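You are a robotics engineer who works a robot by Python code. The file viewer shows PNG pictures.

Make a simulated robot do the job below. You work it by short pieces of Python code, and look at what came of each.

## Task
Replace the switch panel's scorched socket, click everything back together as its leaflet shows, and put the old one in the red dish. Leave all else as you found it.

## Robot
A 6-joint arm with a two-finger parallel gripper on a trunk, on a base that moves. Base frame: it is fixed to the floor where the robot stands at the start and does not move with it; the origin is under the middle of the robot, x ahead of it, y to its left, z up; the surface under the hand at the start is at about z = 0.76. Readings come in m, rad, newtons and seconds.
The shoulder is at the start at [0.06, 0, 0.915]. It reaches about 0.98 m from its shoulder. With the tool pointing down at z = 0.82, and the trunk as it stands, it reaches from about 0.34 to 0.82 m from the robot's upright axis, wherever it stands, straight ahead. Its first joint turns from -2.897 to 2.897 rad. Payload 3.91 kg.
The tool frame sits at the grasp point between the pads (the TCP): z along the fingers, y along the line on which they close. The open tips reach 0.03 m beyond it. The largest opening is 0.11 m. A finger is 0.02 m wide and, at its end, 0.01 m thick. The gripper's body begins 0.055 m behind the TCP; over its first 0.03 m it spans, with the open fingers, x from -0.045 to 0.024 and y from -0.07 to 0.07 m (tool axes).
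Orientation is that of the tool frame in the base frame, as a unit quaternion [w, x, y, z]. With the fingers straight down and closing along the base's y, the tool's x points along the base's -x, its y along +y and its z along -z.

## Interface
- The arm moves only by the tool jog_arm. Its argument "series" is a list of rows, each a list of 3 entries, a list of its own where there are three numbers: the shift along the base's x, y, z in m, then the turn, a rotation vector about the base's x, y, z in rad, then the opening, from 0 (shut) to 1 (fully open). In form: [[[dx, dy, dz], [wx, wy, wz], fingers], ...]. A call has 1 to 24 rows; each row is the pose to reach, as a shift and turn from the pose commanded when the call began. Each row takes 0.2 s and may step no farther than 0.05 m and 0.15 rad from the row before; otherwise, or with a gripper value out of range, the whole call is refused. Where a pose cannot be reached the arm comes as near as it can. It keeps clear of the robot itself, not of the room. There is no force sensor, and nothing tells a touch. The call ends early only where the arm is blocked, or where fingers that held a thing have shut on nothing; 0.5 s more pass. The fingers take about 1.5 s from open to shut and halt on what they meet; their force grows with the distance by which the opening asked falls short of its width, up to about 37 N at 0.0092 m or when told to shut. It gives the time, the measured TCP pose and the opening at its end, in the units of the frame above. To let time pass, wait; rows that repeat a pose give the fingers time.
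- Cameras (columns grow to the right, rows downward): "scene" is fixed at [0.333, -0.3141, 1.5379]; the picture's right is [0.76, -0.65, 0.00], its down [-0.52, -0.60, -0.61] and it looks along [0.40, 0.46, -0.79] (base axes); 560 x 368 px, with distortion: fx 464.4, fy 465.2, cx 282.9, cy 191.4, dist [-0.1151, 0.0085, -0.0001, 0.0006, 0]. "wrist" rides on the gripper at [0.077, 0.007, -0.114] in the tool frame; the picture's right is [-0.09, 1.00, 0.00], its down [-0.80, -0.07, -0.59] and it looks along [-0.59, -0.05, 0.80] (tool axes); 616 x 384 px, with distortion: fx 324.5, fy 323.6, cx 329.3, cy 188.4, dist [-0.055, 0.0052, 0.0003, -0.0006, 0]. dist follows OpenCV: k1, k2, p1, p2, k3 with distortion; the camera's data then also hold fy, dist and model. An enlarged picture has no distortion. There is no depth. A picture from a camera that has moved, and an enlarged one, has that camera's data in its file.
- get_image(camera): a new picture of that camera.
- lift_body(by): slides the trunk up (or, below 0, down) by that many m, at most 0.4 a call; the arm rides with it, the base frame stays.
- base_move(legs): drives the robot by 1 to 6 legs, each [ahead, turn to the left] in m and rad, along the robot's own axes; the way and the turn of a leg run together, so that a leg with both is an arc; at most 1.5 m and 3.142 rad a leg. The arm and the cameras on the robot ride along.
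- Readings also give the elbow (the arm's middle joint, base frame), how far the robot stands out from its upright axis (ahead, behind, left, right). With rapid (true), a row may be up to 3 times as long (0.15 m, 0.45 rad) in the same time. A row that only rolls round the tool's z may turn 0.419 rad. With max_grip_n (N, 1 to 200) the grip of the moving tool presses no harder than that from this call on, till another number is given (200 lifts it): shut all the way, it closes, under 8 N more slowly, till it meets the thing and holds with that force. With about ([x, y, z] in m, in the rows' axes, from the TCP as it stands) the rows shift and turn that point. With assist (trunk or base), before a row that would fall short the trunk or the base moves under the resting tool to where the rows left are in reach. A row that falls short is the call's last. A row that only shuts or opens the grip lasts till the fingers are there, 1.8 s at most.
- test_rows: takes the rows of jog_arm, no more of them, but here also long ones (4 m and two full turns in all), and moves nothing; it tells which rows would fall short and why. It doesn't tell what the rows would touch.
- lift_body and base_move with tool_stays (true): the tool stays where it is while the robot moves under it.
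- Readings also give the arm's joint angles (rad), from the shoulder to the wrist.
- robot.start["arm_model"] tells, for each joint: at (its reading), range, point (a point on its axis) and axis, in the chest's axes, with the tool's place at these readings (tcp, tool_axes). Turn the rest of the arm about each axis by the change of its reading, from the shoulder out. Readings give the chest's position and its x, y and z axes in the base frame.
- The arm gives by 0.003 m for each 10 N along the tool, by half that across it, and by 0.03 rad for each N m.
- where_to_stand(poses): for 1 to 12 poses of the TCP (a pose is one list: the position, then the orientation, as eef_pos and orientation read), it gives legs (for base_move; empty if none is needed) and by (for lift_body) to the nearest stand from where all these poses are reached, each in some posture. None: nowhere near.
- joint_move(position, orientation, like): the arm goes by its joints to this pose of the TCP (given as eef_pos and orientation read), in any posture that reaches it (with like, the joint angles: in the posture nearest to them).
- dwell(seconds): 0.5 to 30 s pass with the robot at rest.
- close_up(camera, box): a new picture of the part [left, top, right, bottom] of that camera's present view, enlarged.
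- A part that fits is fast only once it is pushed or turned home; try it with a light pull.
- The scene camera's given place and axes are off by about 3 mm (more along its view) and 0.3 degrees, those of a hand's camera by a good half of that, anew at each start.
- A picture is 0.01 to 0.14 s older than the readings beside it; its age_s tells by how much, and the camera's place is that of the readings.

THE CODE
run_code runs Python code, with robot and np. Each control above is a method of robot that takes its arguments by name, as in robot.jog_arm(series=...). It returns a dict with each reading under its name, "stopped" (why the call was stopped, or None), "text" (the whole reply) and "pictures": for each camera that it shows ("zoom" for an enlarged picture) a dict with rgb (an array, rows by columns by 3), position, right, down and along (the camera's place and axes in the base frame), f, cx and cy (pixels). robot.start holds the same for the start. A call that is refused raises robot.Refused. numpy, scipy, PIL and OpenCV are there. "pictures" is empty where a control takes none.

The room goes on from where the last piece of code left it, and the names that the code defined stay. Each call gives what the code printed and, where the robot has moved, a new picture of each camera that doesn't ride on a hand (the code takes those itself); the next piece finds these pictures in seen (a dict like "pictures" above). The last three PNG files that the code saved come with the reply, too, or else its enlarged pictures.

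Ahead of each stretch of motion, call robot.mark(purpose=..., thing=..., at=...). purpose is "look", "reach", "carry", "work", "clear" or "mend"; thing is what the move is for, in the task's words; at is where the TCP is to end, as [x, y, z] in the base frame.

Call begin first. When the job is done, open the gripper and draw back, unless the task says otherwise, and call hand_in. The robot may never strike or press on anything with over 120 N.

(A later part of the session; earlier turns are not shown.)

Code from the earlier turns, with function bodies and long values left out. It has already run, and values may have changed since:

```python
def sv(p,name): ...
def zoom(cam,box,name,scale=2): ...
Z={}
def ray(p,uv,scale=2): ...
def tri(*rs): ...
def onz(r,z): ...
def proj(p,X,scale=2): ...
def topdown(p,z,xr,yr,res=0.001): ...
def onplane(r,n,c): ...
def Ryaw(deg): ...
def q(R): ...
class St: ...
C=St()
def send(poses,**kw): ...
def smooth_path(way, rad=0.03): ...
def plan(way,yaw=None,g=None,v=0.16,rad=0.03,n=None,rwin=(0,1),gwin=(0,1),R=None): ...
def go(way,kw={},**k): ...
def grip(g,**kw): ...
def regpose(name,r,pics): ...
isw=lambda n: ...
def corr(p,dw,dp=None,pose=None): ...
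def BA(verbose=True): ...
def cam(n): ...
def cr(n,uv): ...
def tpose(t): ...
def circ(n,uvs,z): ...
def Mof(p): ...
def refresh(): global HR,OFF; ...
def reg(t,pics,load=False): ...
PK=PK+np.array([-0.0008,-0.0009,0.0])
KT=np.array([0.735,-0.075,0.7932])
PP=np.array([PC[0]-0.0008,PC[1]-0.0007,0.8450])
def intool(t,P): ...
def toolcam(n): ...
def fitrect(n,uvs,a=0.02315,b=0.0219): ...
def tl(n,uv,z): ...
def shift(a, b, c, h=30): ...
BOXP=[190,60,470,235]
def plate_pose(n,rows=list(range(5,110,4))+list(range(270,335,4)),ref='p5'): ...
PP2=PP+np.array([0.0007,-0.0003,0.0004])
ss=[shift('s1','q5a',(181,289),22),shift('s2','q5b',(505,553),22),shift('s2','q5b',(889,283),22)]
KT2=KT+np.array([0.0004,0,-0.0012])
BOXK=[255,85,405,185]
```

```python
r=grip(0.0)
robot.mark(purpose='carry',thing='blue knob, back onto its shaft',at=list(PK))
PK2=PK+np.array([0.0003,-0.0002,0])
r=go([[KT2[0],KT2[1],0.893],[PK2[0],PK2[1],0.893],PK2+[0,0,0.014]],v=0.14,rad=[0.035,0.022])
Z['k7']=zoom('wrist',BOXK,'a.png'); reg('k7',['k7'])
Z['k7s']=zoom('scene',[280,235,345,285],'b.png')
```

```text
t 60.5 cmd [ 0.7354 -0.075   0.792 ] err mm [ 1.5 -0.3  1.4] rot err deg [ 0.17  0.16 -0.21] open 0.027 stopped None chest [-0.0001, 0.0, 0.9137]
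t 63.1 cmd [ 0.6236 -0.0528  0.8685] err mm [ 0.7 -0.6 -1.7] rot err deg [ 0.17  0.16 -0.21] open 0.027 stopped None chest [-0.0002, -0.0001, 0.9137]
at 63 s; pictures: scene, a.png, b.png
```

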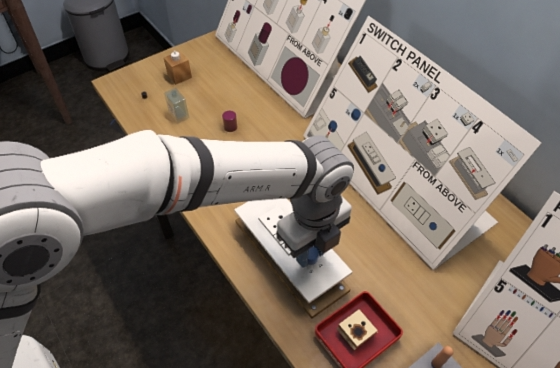

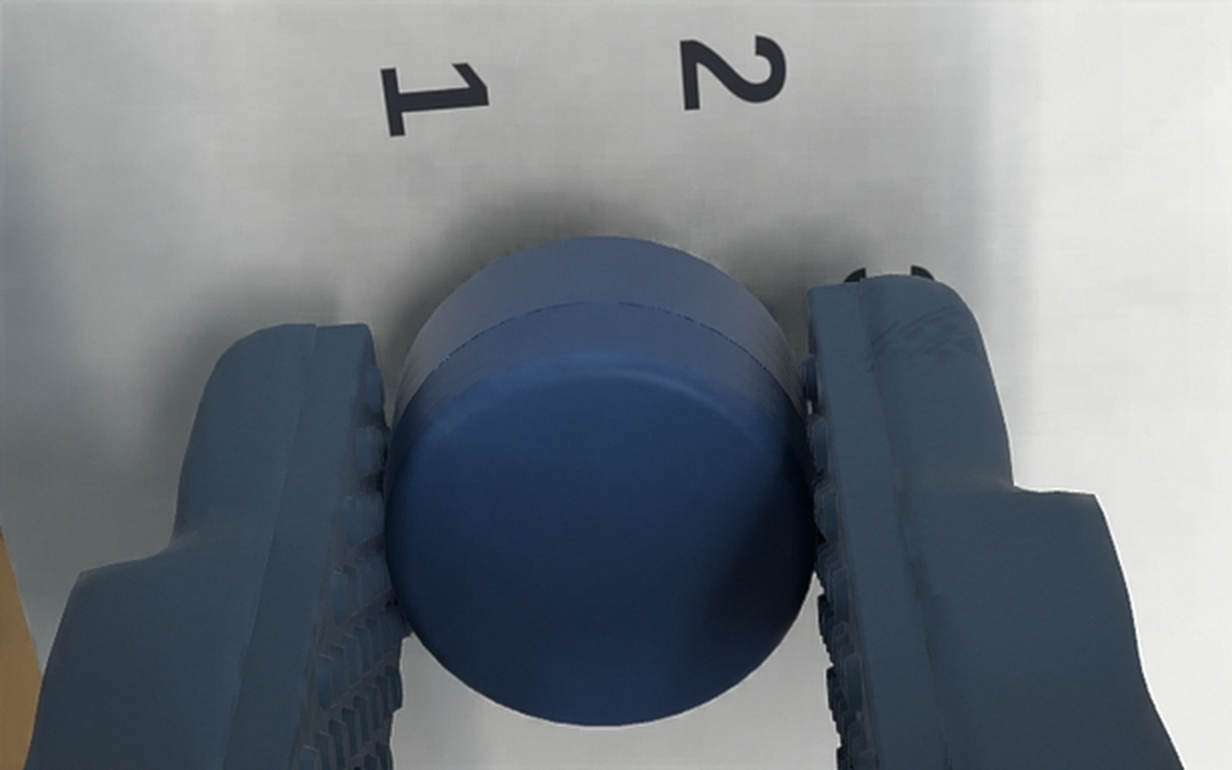

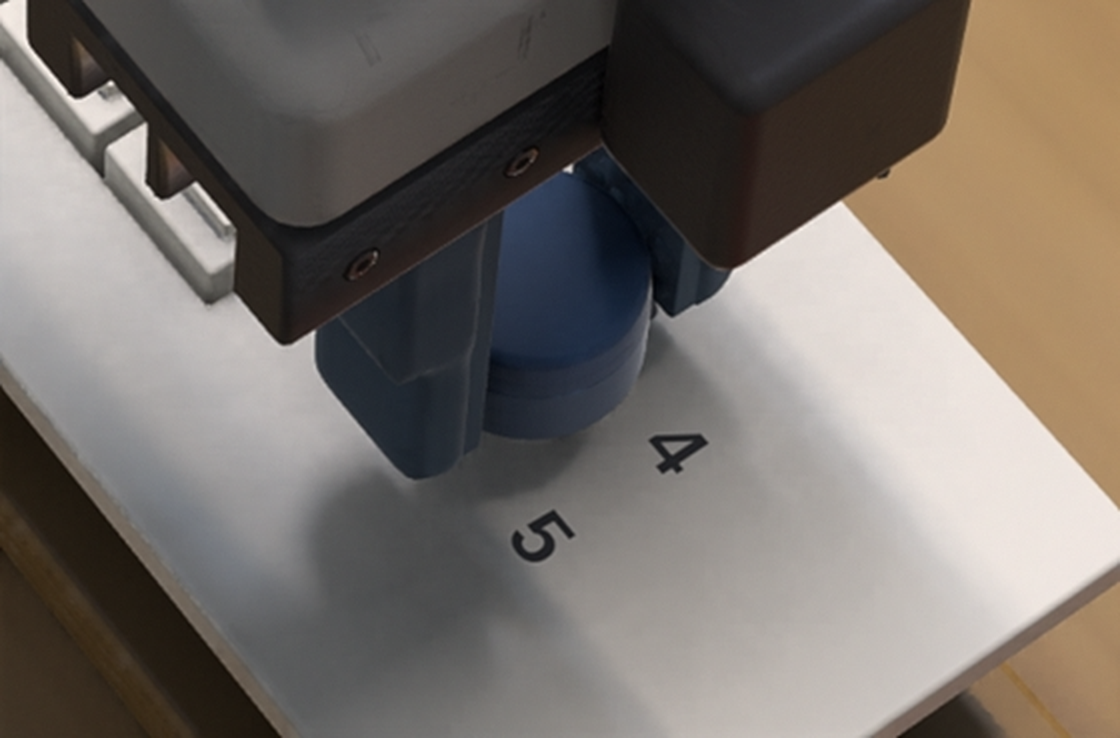

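```python
for dz in (0.013,0.014,0.015):
    print(dz,'wrist',[np.round(1000*C.R.apply(tl('k2',a,0.8541-0.8204)-tl('k7',b,0.8541+dz-0.8204))[:2],2) for a,b in [((367,166),(388,69)),((378,236),(397,135)),((687,137),(687,41)),((693,209),(692,109))]],
      'scene vs k3',np.round(1000*(onz(cr('k7s',(670,317)),0.8241+dz)-onz(cr('k3s',(681,241)),0.8541))[:2],2))
print('k3 vs k2',[np.round(1000*C.R.apply(tl('k2',a,0.8541-0.8204)-tl('k3',b,0.8841-0.8204))[:2],2) for a,b in [((378,236),(405,64)),((693,209),(678,41))]])
print('in hand',C.R.apply(tl('k7',(602,236),0.033)-tl('k2',(602,240),0.033)),C.R.apply(tl('k7',(602,726),0.017)-tl('k2',(602,730),0.017)))
```

```text
0.013 wrist [array([-0.69, -1.39]), array([-0.64, -1.51]), array([-0.52, -1.41]), array([-0.5 , -1.53])] scene vs k3 [-0.41 -0.27]
0.014 wrist [array([-0.54, -1.04]), array([-0.49, -1.14]), array([-0.5 , -1.06]), array([-0.46, -1.14])] scene vs k3 [-0.85 -0.63]
0.015 wrist [array([-0.38, -0.69]), array([-0.33, -0.76]), array([-0.47, -0.7 ]), array([-0.43, -0.76])] scene vs k3 [-1.28 -0.99]
k3 vs k2 [array([ 0.23, -0.37]), array([ 0.29, -0.27])]
in hand [0.     0.0003 0.    ] [0.0001 0.0003 0.    ]
at 63 s; pictures: none, as the robot has not moved
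```

```python
PK3=PK2+np.array([0.0005,0.0008,0.0])
robot.mark(purpose='work',thing='click the blue knob onto its shaft',at=list(PK3))
r=send([(PK3+[0,0,dz],C.R,C.g) for dz in (0.0125,0.010,0.0075,0.005,0.002,-0.001,-0.0035,-0.0055)])
Z['k8']=zoom('wrist',BOXK,'a.png'); Z['k8s']=zoom('scene',[280,235,345,285],'b.png')
print('digits',shift('k2','k8',(418,197),60),shift('k2','k8',(737,170),60),'knob',shift('k2','k8',(602,240),40),shift('k2','k8',(520,700),40))
```

```text
t 65.0 cmd [ 0.6241 -0.052   0.849 ] err mm [-0.2  0.3  5.2] rot err deg [ 0.23 -0.25 -0.05] open 0.027 stopped None chest [-0.0011, -0.0003, 0.9149]
digits [-1.31 -3.62  1.  ] [-1.15 -4.29  1.  ] knob [ 0.31 -4.1   1.  ] [ 0.08 -4.05  1.  ]
at 65 s; pictures: scene, a.png, b.png
```

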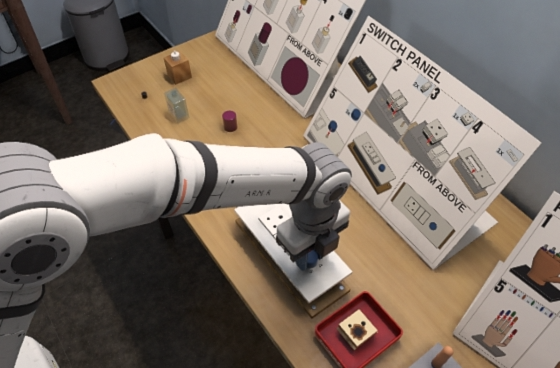

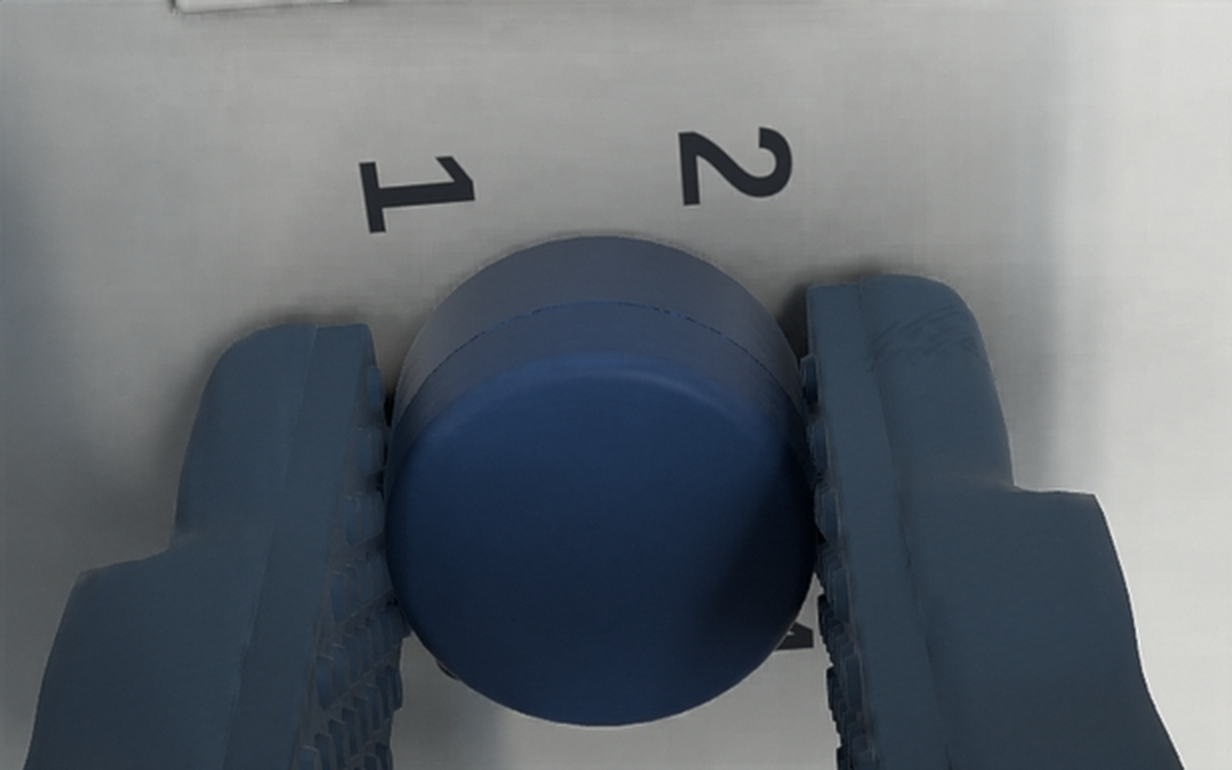

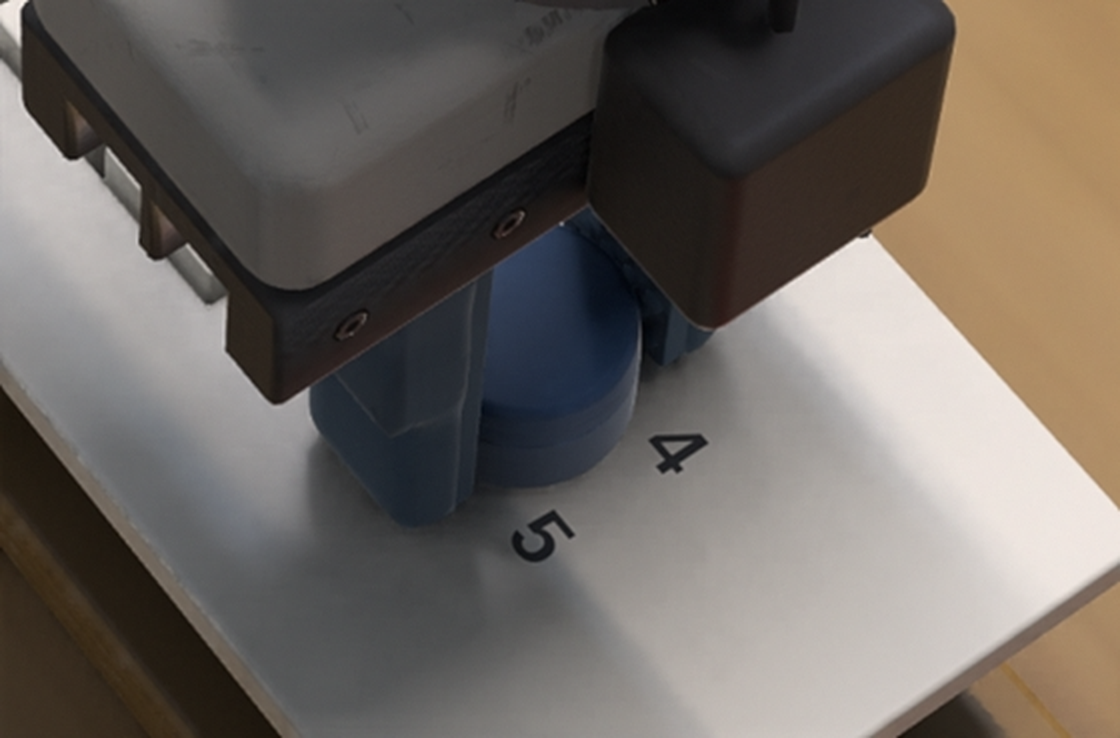

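```python
robot.mark(purpose='work',thing='light pull on the blue knob',at=list(PK3+[0,0,0.0016]))
r=go(PK3+[0,0,0.0016],n=3)
Z['k9']=zoom('wrist',BOXK,'a.png'); Z['k9s']=zoom('scene',[280,235,345,285],'b.png')
s=shift('k8','k9',(418,197),60); s2=shift('k8s','k9s',(590,455),30); print(s,s2)
if abs(s[1])<1.2 and abs(s2[1])<0.8:
    robot.mark(purpose='clear',thing='blue knob',at=[0.56,-0.03,0.99])
    r=grip(0.45)
    Z['k10']=zoom('wrist',BOXK,'a.png'); Z['k10s']=zoom('scene',[280,235,345,285],'b.png')
    print('hand',shift('k9s','k10s',(510,223)),'knob',shift('k8s','k10s',(590,455),30),shift('k9','k10',(418,197),60))
```

```text
t 65.8 cmd [ 0.6241 -0.052   0.8561] err mm [-0.1  0.3 -1.9] rot err deg [ 0.16 -0.17 -0.05] open 0.027 stopped None chest [0.0009, -0.0011, 0.9149]
[-0.23 -0.2   1.  ] [0.17 0.05 1.  ]
t 66.6 cmd [ 0.6241 -0.052   0.8561] err mm [1.1 1.5 0.1] rot err deg [ 0.08 -0.08 -0.05] open 0.0498 stopped None chest [0.001, -0.001, 0.9151]
hand [  2.1  -21.71   0.88] knob [-0.09 -0.02  1.  ] [-8.5   0.19  0.99]
at 67 s; pictures: scene, a.png, b.png
```

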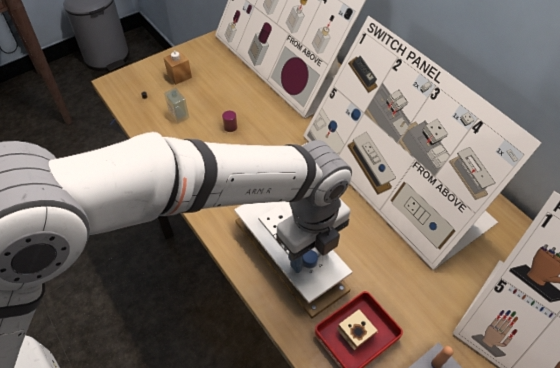

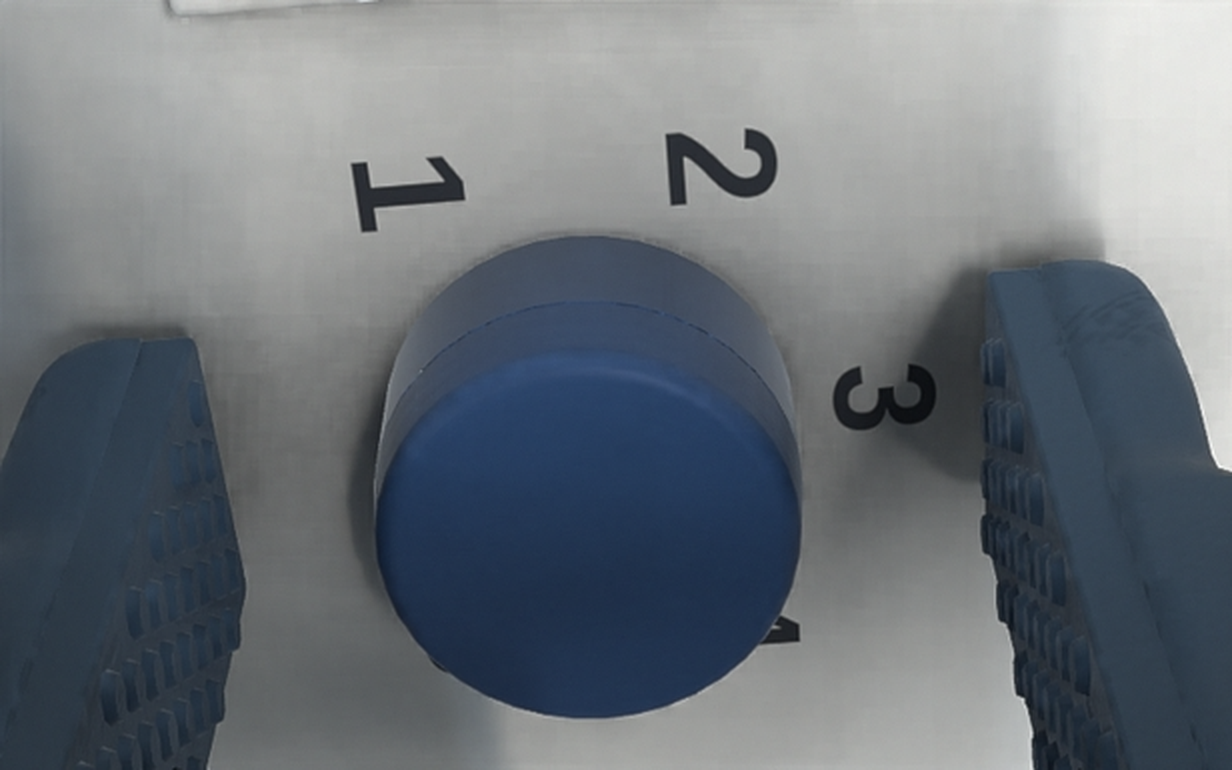

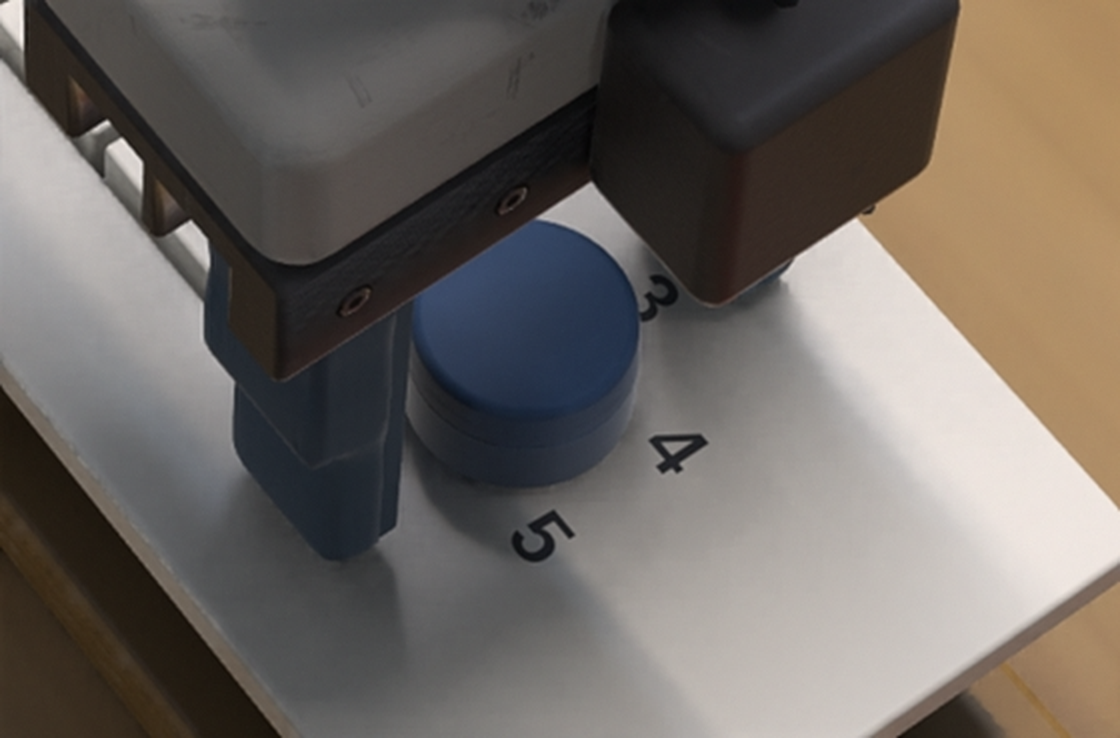

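```python
END=[0.52,0.06,1.02]
robot.mark(purpose='clear',thing='switch panel',at=END)
r=go([[PK3[0],PK3[1],0.95],END],g=1.0,gwin=(0.1,0.8),v=0.2,rad=0.05)
Z['e1']=zoom('scene',[228,180,318,255],'a.png'); Z['e2']=zoom('scene',[270,240,360,322],'b.png')
print('plate',shift('s1','e1',(181,289),22),shift('s1','e1',(585,60),22),shift('s2','e2',(505,553),22),shift('s2','e2',(889,283),22),'knob',shift('s2','e2',(514,165),70),'socket hole',shift('s1','e1',(638,352),18),'switch',shift('s1','e1',(725,670),35))
Z['e3']=zoom('scene',[215,170,425,368],'c.png')
```

```text
t 68.9 cmd [0.52 0.06 1.02] err mm [-1.3  3.2 -0.3] rot err deg [ 0.16 -0.17  0.11] open 0.1099 stopped None chest [0.0008, -0.001, 0.9151]
plate [ 0.03 -0.02  1.  ] [ 0. -0.  1.] [-0.03 -0.    1.  ] [-0.01  0.03  1.  ] knob [-0.01 -0.01  1.  ] socket hole [-0.09  0.01  1.  ] switch [ 0.02 -0.    1.  ]
at 69 s; pictures: scene, a.png, b.png, c.png
```

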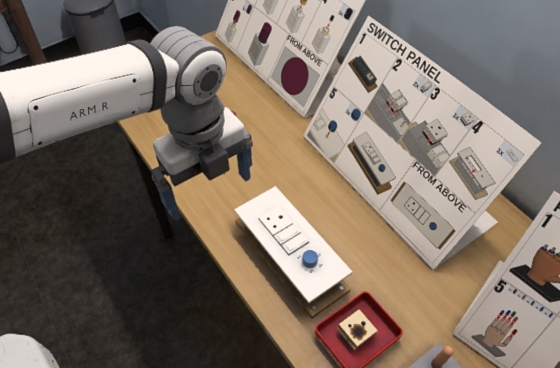

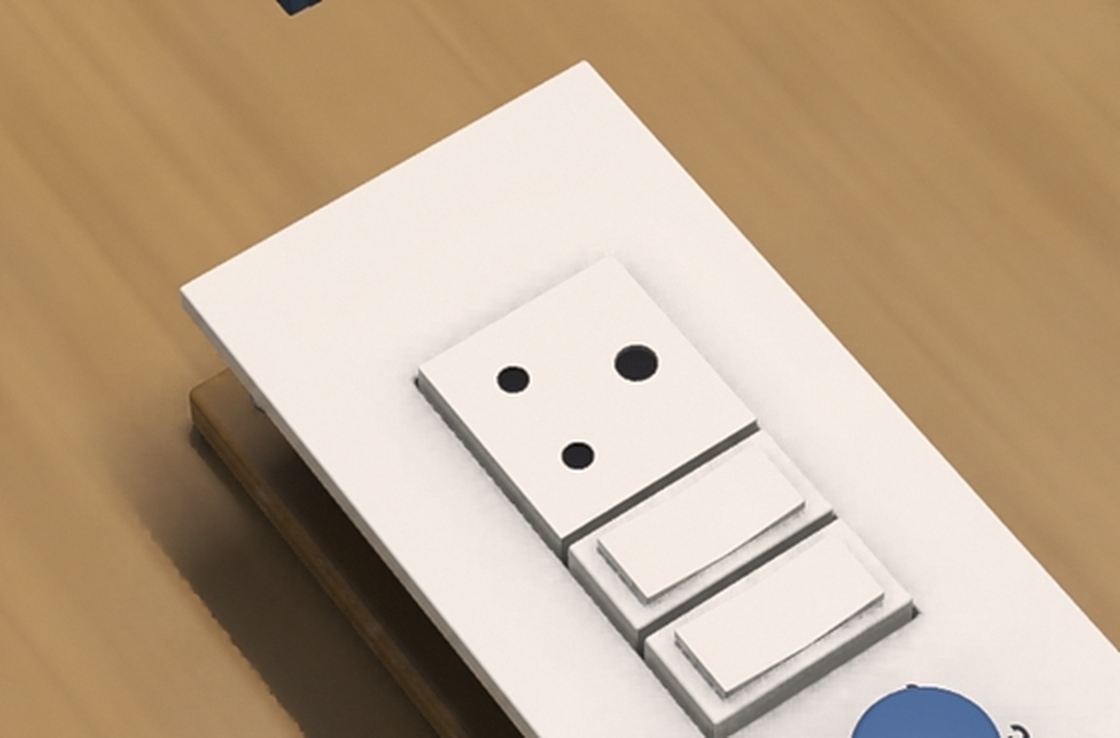

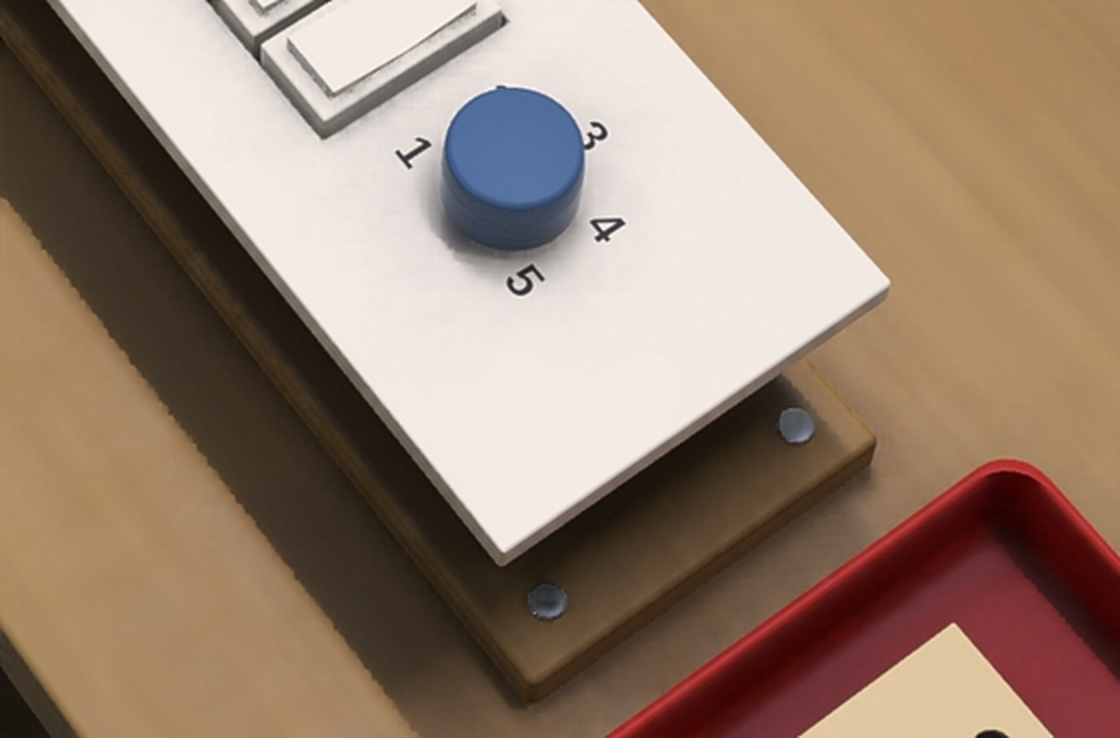

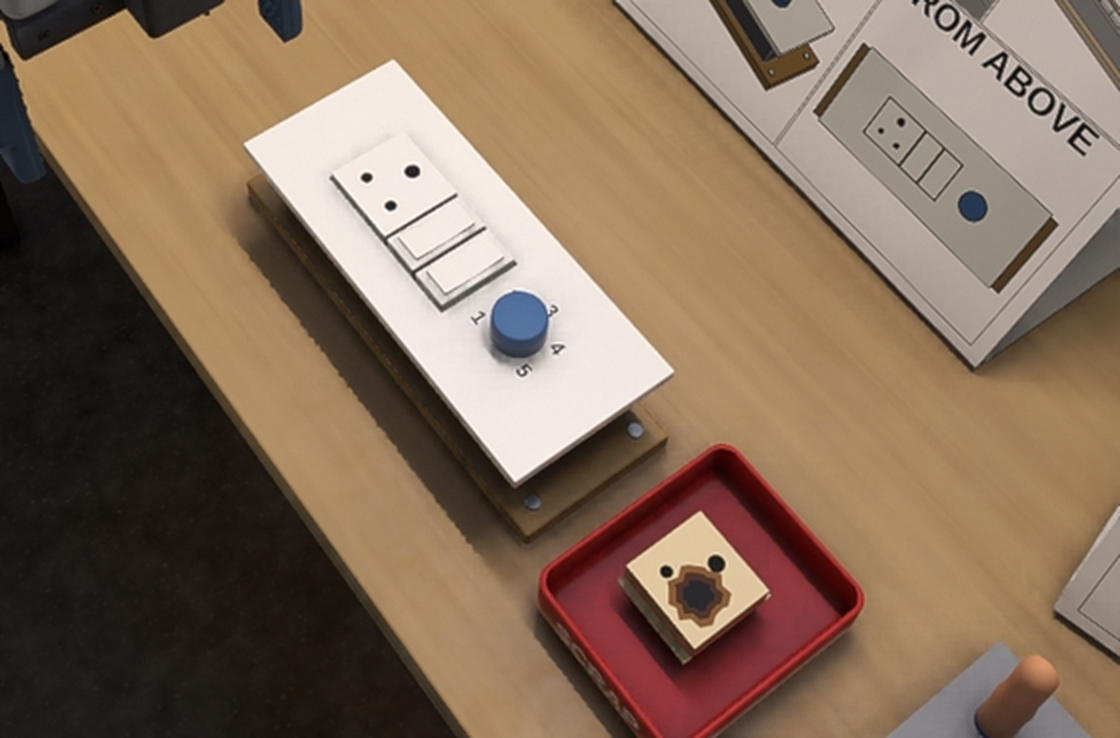

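Request:
hand_in()

```text
Handed in.
```

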